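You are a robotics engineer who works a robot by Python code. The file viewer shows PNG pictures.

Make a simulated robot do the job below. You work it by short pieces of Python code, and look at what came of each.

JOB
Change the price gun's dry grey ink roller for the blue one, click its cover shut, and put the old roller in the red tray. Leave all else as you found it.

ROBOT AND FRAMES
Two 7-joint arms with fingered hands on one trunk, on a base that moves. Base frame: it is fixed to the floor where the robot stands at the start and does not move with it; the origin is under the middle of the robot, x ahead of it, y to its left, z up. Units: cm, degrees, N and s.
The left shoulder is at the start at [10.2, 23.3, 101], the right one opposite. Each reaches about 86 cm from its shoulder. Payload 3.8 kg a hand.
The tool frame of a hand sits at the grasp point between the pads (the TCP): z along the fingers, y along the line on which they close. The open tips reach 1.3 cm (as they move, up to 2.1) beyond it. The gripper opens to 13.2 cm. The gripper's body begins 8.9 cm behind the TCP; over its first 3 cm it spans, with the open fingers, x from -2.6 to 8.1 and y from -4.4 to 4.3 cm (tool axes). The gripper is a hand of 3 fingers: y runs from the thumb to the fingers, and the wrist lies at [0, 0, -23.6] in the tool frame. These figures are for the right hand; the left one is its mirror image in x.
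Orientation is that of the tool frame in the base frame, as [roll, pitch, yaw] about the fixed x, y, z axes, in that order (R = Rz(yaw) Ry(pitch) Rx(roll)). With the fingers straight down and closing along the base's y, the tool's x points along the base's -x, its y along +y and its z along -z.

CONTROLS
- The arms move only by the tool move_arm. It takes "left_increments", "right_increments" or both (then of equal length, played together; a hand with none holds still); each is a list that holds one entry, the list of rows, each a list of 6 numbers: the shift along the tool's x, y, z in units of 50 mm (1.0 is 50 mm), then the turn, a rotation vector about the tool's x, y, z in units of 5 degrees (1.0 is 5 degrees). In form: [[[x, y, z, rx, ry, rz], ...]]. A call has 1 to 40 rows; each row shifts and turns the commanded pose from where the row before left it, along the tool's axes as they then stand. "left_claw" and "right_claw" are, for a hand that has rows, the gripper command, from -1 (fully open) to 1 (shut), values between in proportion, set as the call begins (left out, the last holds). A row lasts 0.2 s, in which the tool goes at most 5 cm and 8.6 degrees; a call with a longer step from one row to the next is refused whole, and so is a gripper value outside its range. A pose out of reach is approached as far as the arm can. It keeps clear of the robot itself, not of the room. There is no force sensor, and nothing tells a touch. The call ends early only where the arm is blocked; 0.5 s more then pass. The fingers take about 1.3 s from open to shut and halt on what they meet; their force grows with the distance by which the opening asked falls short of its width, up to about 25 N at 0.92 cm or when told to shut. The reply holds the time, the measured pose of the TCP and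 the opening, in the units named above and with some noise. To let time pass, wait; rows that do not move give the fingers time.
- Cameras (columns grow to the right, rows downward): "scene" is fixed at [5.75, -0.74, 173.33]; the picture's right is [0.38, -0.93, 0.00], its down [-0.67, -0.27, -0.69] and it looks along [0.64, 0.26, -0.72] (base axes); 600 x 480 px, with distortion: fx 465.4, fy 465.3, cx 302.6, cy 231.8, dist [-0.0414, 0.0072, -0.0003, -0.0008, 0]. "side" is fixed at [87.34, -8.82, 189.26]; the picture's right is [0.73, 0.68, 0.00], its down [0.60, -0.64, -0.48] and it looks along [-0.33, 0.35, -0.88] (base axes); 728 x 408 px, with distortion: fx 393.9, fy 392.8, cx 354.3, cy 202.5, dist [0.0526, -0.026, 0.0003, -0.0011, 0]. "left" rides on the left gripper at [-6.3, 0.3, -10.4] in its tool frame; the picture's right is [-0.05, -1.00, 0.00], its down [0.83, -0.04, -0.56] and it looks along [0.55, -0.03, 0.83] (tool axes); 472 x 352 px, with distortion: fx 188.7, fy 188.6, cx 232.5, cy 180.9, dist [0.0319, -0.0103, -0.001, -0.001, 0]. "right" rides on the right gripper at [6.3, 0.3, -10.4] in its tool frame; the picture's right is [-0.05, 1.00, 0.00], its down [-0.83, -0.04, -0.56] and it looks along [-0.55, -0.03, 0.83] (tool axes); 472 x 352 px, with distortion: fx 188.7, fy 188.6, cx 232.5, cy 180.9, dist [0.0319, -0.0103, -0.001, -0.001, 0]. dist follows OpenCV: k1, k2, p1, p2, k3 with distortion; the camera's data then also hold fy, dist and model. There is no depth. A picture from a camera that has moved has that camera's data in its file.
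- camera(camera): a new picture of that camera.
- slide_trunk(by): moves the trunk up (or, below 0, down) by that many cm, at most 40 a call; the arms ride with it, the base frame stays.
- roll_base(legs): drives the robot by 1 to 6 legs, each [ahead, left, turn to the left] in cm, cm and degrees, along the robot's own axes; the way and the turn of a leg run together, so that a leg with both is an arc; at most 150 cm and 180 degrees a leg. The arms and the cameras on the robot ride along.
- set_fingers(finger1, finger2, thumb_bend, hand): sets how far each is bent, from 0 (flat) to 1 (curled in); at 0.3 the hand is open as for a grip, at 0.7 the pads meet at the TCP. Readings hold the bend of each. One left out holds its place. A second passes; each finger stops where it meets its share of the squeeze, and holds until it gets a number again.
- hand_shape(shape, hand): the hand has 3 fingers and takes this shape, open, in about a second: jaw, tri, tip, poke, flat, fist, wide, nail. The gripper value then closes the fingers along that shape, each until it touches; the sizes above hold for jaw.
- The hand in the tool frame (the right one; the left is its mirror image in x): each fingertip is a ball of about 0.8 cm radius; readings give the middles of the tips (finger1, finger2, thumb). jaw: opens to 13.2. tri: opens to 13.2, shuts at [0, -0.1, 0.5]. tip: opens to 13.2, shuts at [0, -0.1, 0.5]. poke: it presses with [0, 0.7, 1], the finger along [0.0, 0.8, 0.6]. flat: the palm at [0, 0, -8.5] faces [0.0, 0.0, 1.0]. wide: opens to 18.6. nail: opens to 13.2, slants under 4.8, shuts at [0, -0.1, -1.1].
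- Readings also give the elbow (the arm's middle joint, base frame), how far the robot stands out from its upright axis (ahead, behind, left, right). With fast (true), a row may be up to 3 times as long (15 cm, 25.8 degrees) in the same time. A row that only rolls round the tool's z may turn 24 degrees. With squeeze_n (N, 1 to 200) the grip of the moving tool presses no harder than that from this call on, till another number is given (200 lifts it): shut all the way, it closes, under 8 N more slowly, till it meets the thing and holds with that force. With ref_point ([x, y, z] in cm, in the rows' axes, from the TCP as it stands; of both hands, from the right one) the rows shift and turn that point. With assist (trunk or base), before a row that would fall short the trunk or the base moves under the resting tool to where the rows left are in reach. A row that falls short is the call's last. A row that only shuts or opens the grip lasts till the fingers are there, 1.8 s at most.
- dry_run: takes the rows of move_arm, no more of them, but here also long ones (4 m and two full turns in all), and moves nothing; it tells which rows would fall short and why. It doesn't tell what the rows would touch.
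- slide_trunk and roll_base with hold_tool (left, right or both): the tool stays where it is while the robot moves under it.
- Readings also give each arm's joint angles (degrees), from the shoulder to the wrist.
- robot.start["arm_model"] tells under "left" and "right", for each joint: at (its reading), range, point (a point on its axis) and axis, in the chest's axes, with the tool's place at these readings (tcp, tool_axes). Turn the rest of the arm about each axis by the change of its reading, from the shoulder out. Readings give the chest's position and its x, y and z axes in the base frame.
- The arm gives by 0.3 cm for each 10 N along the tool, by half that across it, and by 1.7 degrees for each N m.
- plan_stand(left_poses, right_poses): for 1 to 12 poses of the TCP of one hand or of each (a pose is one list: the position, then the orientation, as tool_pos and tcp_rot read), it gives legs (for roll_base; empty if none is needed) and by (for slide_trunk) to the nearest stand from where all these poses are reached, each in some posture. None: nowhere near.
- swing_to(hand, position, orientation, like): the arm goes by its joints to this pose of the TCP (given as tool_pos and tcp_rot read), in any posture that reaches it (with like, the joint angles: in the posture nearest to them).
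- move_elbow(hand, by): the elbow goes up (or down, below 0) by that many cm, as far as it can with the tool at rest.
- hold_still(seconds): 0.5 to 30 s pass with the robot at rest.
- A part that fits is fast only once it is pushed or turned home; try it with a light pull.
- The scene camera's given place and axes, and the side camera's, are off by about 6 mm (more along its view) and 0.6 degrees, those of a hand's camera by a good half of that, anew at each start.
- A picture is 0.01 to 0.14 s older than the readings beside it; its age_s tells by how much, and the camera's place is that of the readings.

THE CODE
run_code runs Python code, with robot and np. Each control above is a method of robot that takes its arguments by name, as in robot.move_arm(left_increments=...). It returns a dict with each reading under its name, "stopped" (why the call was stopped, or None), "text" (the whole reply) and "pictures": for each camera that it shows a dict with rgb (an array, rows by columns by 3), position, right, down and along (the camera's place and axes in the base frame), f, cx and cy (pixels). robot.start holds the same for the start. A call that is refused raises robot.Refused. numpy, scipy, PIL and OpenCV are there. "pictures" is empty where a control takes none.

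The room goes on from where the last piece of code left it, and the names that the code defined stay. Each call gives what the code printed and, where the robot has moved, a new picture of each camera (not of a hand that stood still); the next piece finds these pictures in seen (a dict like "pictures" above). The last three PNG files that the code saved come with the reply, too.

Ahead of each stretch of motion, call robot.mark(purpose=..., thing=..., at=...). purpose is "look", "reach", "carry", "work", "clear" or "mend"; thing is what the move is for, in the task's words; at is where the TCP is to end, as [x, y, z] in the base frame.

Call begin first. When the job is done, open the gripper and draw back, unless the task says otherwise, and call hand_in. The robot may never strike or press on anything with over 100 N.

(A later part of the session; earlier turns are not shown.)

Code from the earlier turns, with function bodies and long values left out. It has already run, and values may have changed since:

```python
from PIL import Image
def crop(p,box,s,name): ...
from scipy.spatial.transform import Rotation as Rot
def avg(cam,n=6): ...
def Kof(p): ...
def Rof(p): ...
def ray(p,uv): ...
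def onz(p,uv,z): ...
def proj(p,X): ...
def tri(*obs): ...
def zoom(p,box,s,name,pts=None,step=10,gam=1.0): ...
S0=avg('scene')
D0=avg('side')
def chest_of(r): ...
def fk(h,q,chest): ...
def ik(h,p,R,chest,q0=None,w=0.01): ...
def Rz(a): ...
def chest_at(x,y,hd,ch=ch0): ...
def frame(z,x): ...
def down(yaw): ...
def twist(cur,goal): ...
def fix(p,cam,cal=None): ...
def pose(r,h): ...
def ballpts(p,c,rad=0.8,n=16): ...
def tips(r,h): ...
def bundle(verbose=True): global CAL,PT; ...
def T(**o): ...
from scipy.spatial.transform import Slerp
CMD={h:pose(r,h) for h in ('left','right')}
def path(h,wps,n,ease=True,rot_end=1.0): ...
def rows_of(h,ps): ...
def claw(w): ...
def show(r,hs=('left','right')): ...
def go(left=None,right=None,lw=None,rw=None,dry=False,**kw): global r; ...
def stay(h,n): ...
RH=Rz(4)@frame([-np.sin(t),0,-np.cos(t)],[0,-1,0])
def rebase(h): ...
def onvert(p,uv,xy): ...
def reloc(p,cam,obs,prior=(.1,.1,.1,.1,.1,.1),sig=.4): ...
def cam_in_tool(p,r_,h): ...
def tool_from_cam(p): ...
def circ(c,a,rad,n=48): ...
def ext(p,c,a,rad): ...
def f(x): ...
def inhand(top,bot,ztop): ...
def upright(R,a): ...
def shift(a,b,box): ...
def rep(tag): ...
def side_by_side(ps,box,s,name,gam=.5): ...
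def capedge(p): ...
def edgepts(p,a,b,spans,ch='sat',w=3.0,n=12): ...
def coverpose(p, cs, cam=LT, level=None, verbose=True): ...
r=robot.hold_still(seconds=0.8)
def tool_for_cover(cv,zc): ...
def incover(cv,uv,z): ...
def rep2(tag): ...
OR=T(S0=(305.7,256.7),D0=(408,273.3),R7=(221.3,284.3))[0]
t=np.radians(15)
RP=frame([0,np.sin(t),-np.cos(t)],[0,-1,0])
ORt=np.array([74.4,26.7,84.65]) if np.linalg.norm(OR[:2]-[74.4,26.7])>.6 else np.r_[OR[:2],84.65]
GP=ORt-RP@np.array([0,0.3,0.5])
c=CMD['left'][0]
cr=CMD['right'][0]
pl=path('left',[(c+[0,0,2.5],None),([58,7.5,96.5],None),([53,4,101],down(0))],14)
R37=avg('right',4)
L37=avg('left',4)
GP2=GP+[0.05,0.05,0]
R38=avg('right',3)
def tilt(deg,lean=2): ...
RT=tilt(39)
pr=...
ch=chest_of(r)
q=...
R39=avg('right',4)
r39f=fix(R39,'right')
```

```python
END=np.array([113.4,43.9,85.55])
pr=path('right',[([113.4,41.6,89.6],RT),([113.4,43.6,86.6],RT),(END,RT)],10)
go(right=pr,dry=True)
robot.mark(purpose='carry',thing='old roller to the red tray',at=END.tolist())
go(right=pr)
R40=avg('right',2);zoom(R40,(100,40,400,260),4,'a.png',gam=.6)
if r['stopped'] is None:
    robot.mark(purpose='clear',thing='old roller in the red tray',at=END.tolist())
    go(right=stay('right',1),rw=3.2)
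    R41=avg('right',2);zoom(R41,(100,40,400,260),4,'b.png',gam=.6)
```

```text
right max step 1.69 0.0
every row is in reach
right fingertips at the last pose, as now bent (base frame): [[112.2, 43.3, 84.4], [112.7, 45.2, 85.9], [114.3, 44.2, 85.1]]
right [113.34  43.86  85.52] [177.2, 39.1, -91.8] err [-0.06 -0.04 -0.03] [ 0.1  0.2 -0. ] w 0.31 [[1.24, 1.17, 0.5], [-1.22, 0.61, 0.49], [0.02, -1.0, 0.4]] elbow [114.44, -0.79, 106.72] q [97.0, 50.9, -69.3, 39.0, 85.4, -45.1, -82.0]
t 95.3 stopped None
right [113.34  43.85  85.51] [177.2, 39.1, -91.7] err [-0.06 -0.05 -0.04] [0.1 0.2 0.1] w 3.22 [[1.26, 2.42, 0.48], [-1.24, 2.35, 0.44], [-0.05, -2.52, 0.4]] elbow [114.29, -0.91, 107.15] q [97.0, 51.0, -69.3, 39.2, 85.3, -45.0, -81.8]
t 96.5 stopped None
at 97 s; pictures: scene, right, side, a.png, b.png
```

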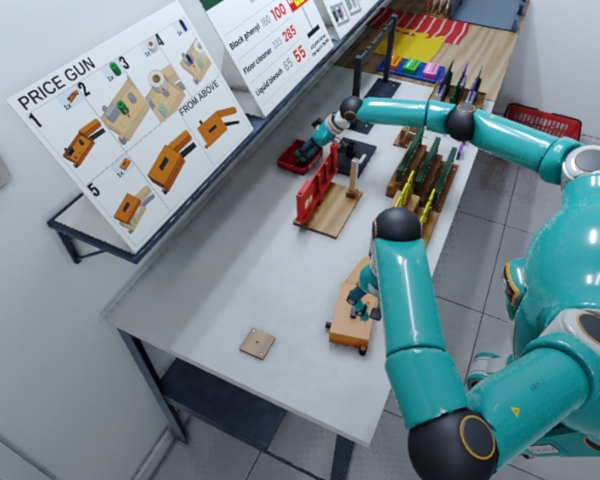

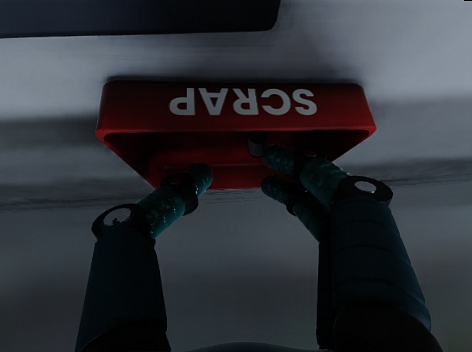

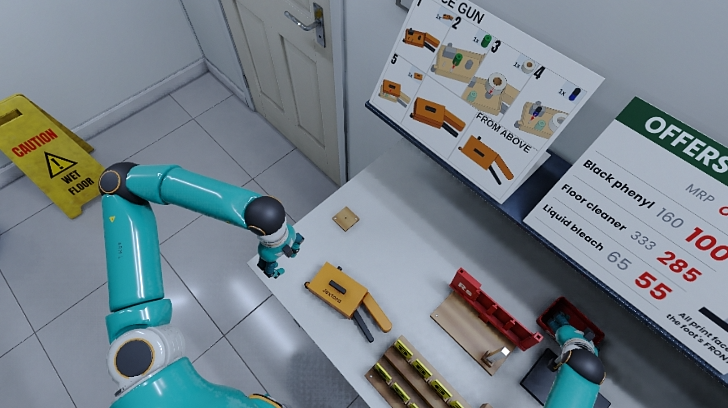

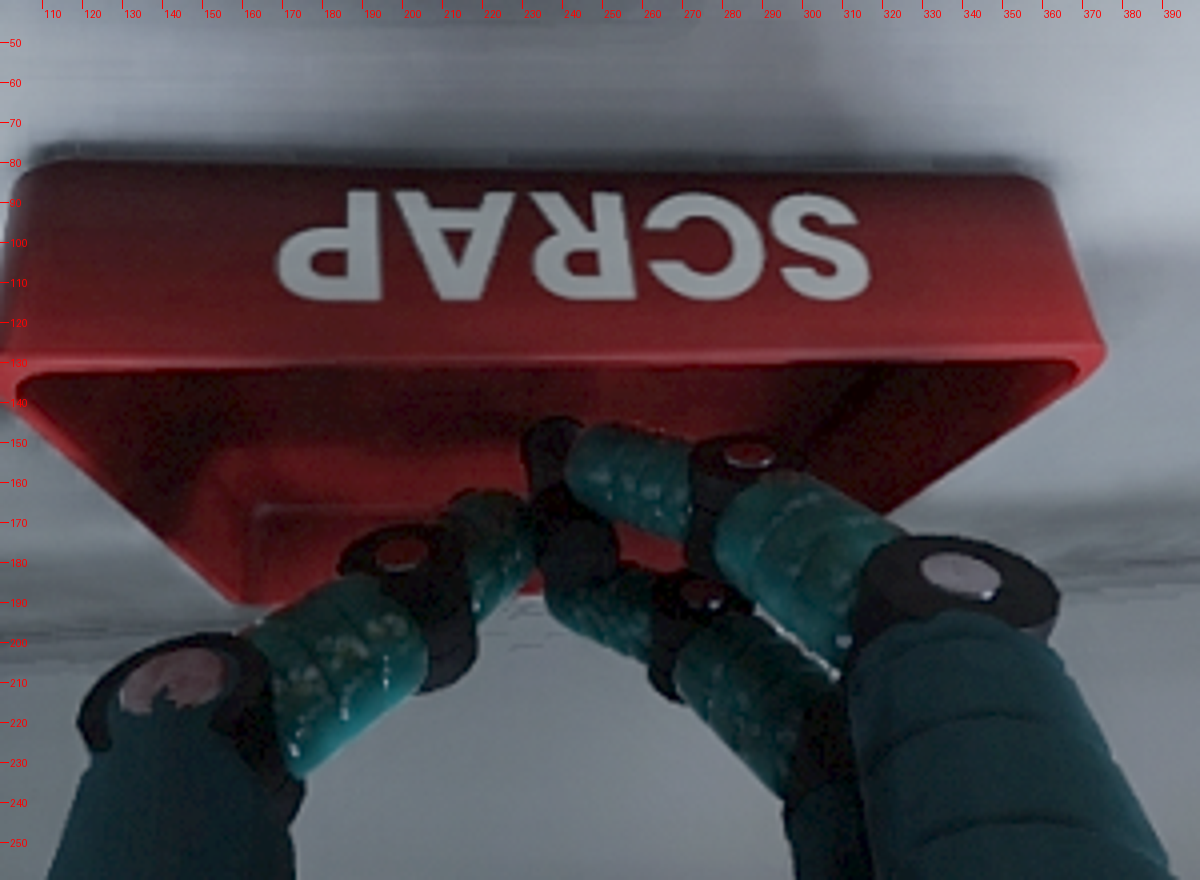

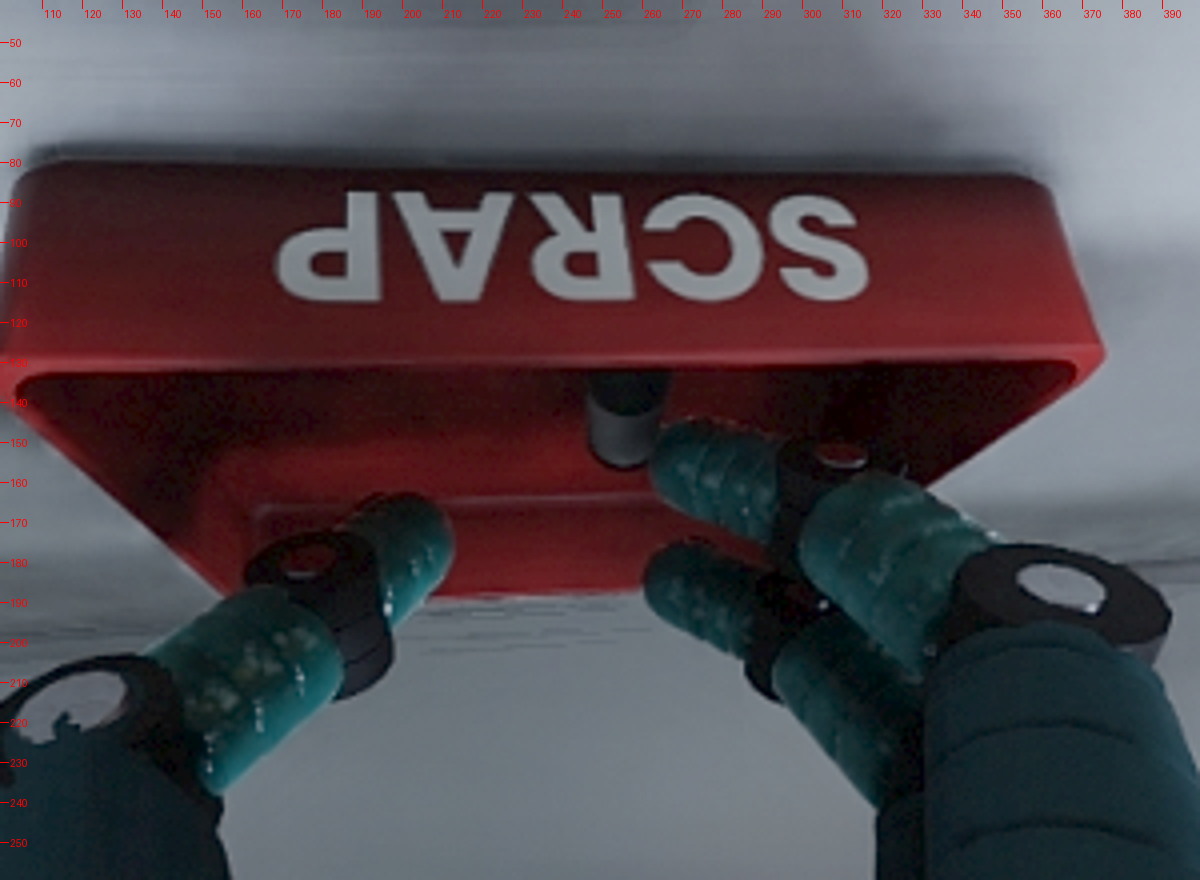

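```python
robot.mark(purpose='clear',thing='red tray',at=[110,19,108])
go(right=path('right',[([113.4,42.3,89],RT),([113.4,36.5,95.8],RT),([113,30,102.5],RT)],9,ease=True))
R42=avg('right',3)
go(left=path('left',[([52,3,104],None)],7),right=path('right',[([110.5,20,108],tilt(32))],7),lw=13.2,rw=13.2)
S43=avg('scene',6);D43=avg('side',6);L43=avg('left',4)
side_by_side([D0,D43],(290,195,410,355),5,'a.png',gam=.9)
side_by_side([S0,S43],(265,125,345,185),8,'b.png',gam=.7)
df=np.abs(S43['rgb'].astype(int)-S0['rgb'].astype(int)).max(2);df2=np.abs(D43['rgb'].astype(int)-D0['rgb'].astype(int)).max(2)
im=np.zeros((480,1328),np.uint8);im[:,:600]=np.clip(df*3,0,255);im[:408,600:]=np.clip(df2*3,0,255);Image.fromarray(im).save('c.png')
```

```text
right [112.83  29.86 102.34] [177.2, 39.1, -91.7] err [-0.17 -0.14 -0.16] [0.1 0.2 0.1] w 3.29 [[1.26, 2.42, 0.48], [-1.24, 2.35, 0.44], [-0.05, -2.52, 0.4]] elbow [125.86, -11.91, 116.75] q [104.1, 83.8, -66.7, 91.4, 81.2, -62.3, -55.5]
t 98.7 stopped None
left [ 51.99   2.9  103.9 ] [-179.9, 0.4, 0.2] err [-0.01 -0.1  -0.1 ] [0.1 0.4 0.2] w 13.05 [[-1.24, 7.36, 0.57], [1.19, 7.3, 0.46], [0.0, -7.48, 0.38]] elbow [26.27, -10.79, 122.37] q [125.2, 91.9, -72.0, 125.8, -62.0, 97.8, 67.7]
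right [110.37  19.99 108.  ] [177.6, 31.9, -91.3] err [-0.13 -0.01  0.  ] [-0.1  0.  -0. ] w 13.17 [[1.19, 7.41, 0.51], [-1.18, 7.47, 0.41], [0.0, -7.63, 0.5]] elbow [127.31, -15.95, 119.8] q [112.1, 92.6, -63.9, 105.8, 90.8, -78.0, -49.9]
t 101.3 stopped None
at 101 s; pictures: scene, right, left, side, a.png, b.png, c.png
```

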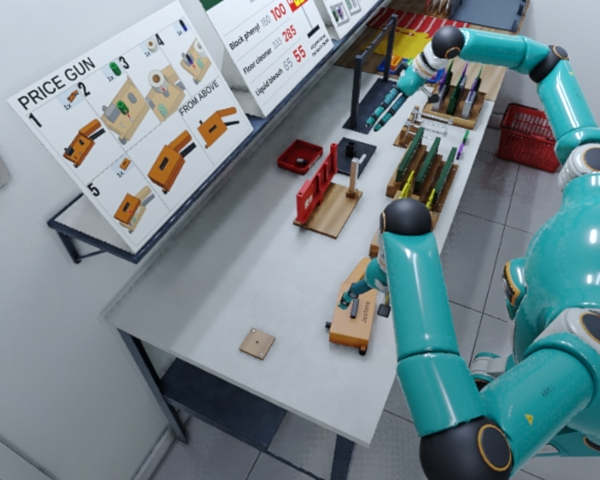

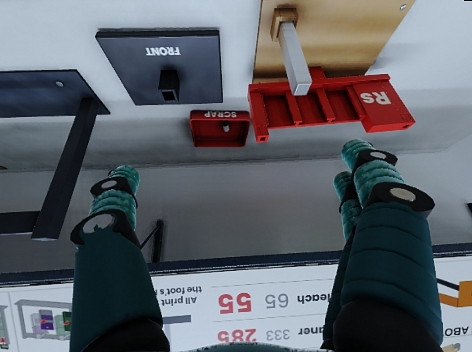

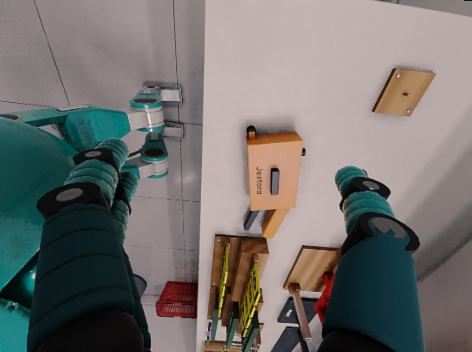

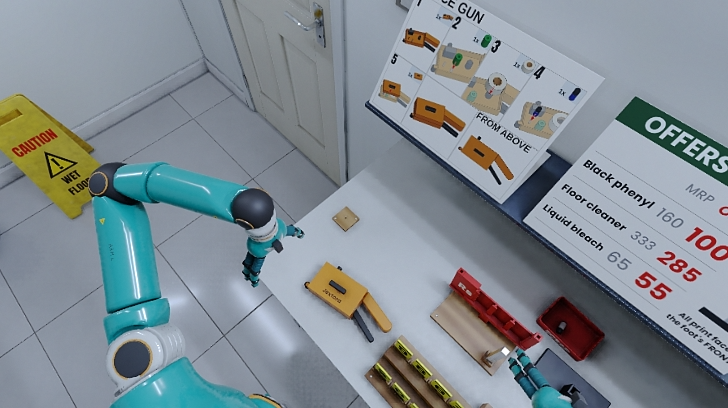

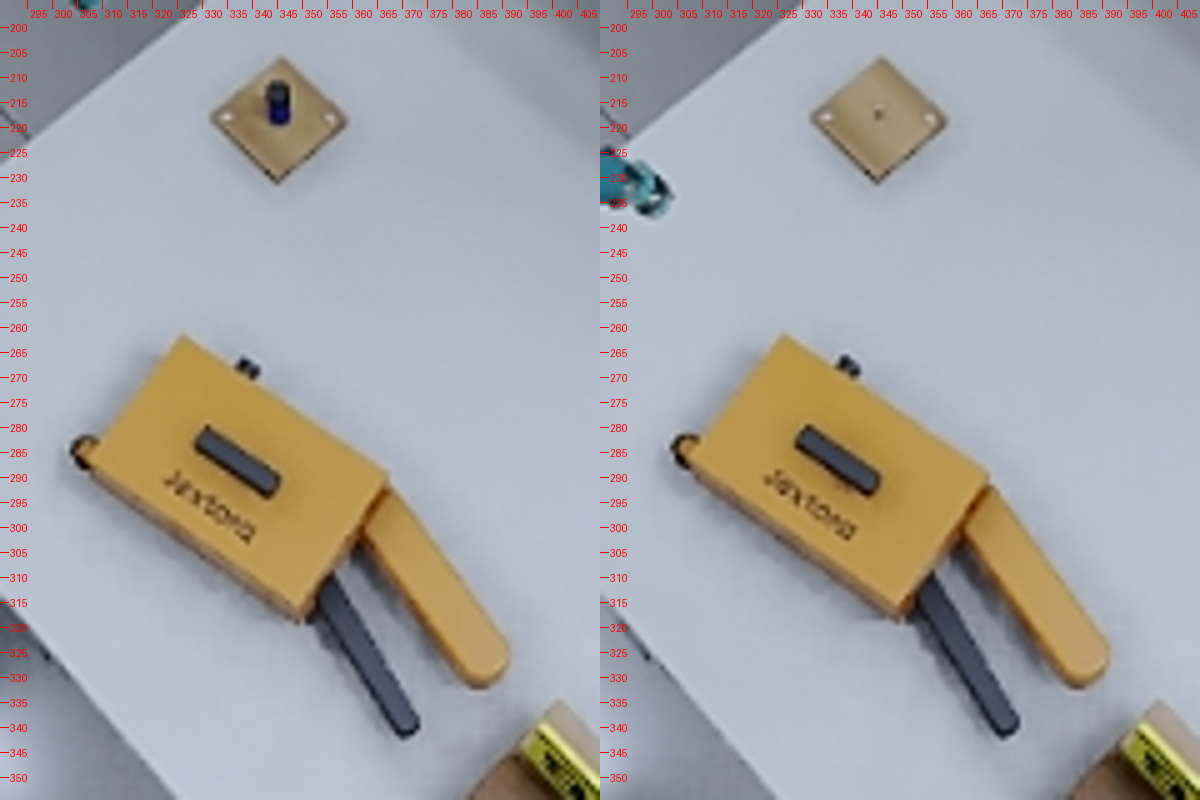

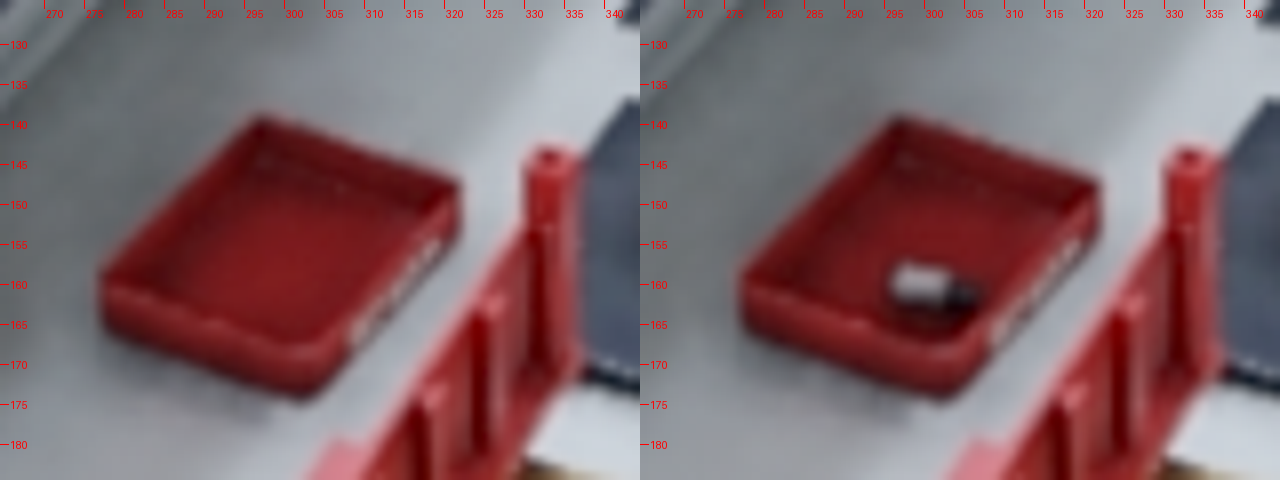

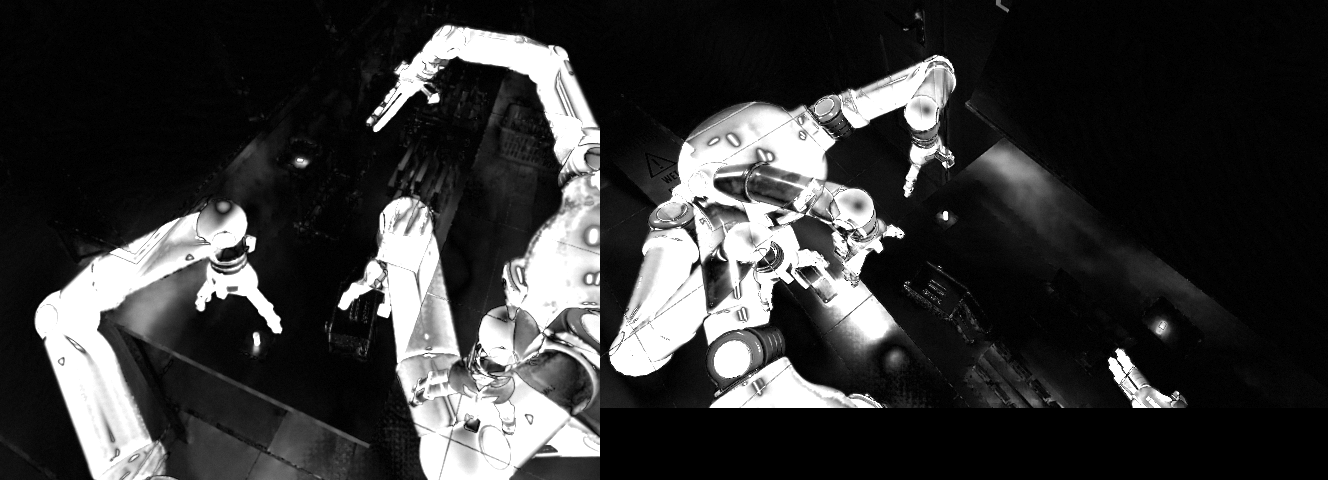

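Request:
hand_in()

```text
Handed in.
```

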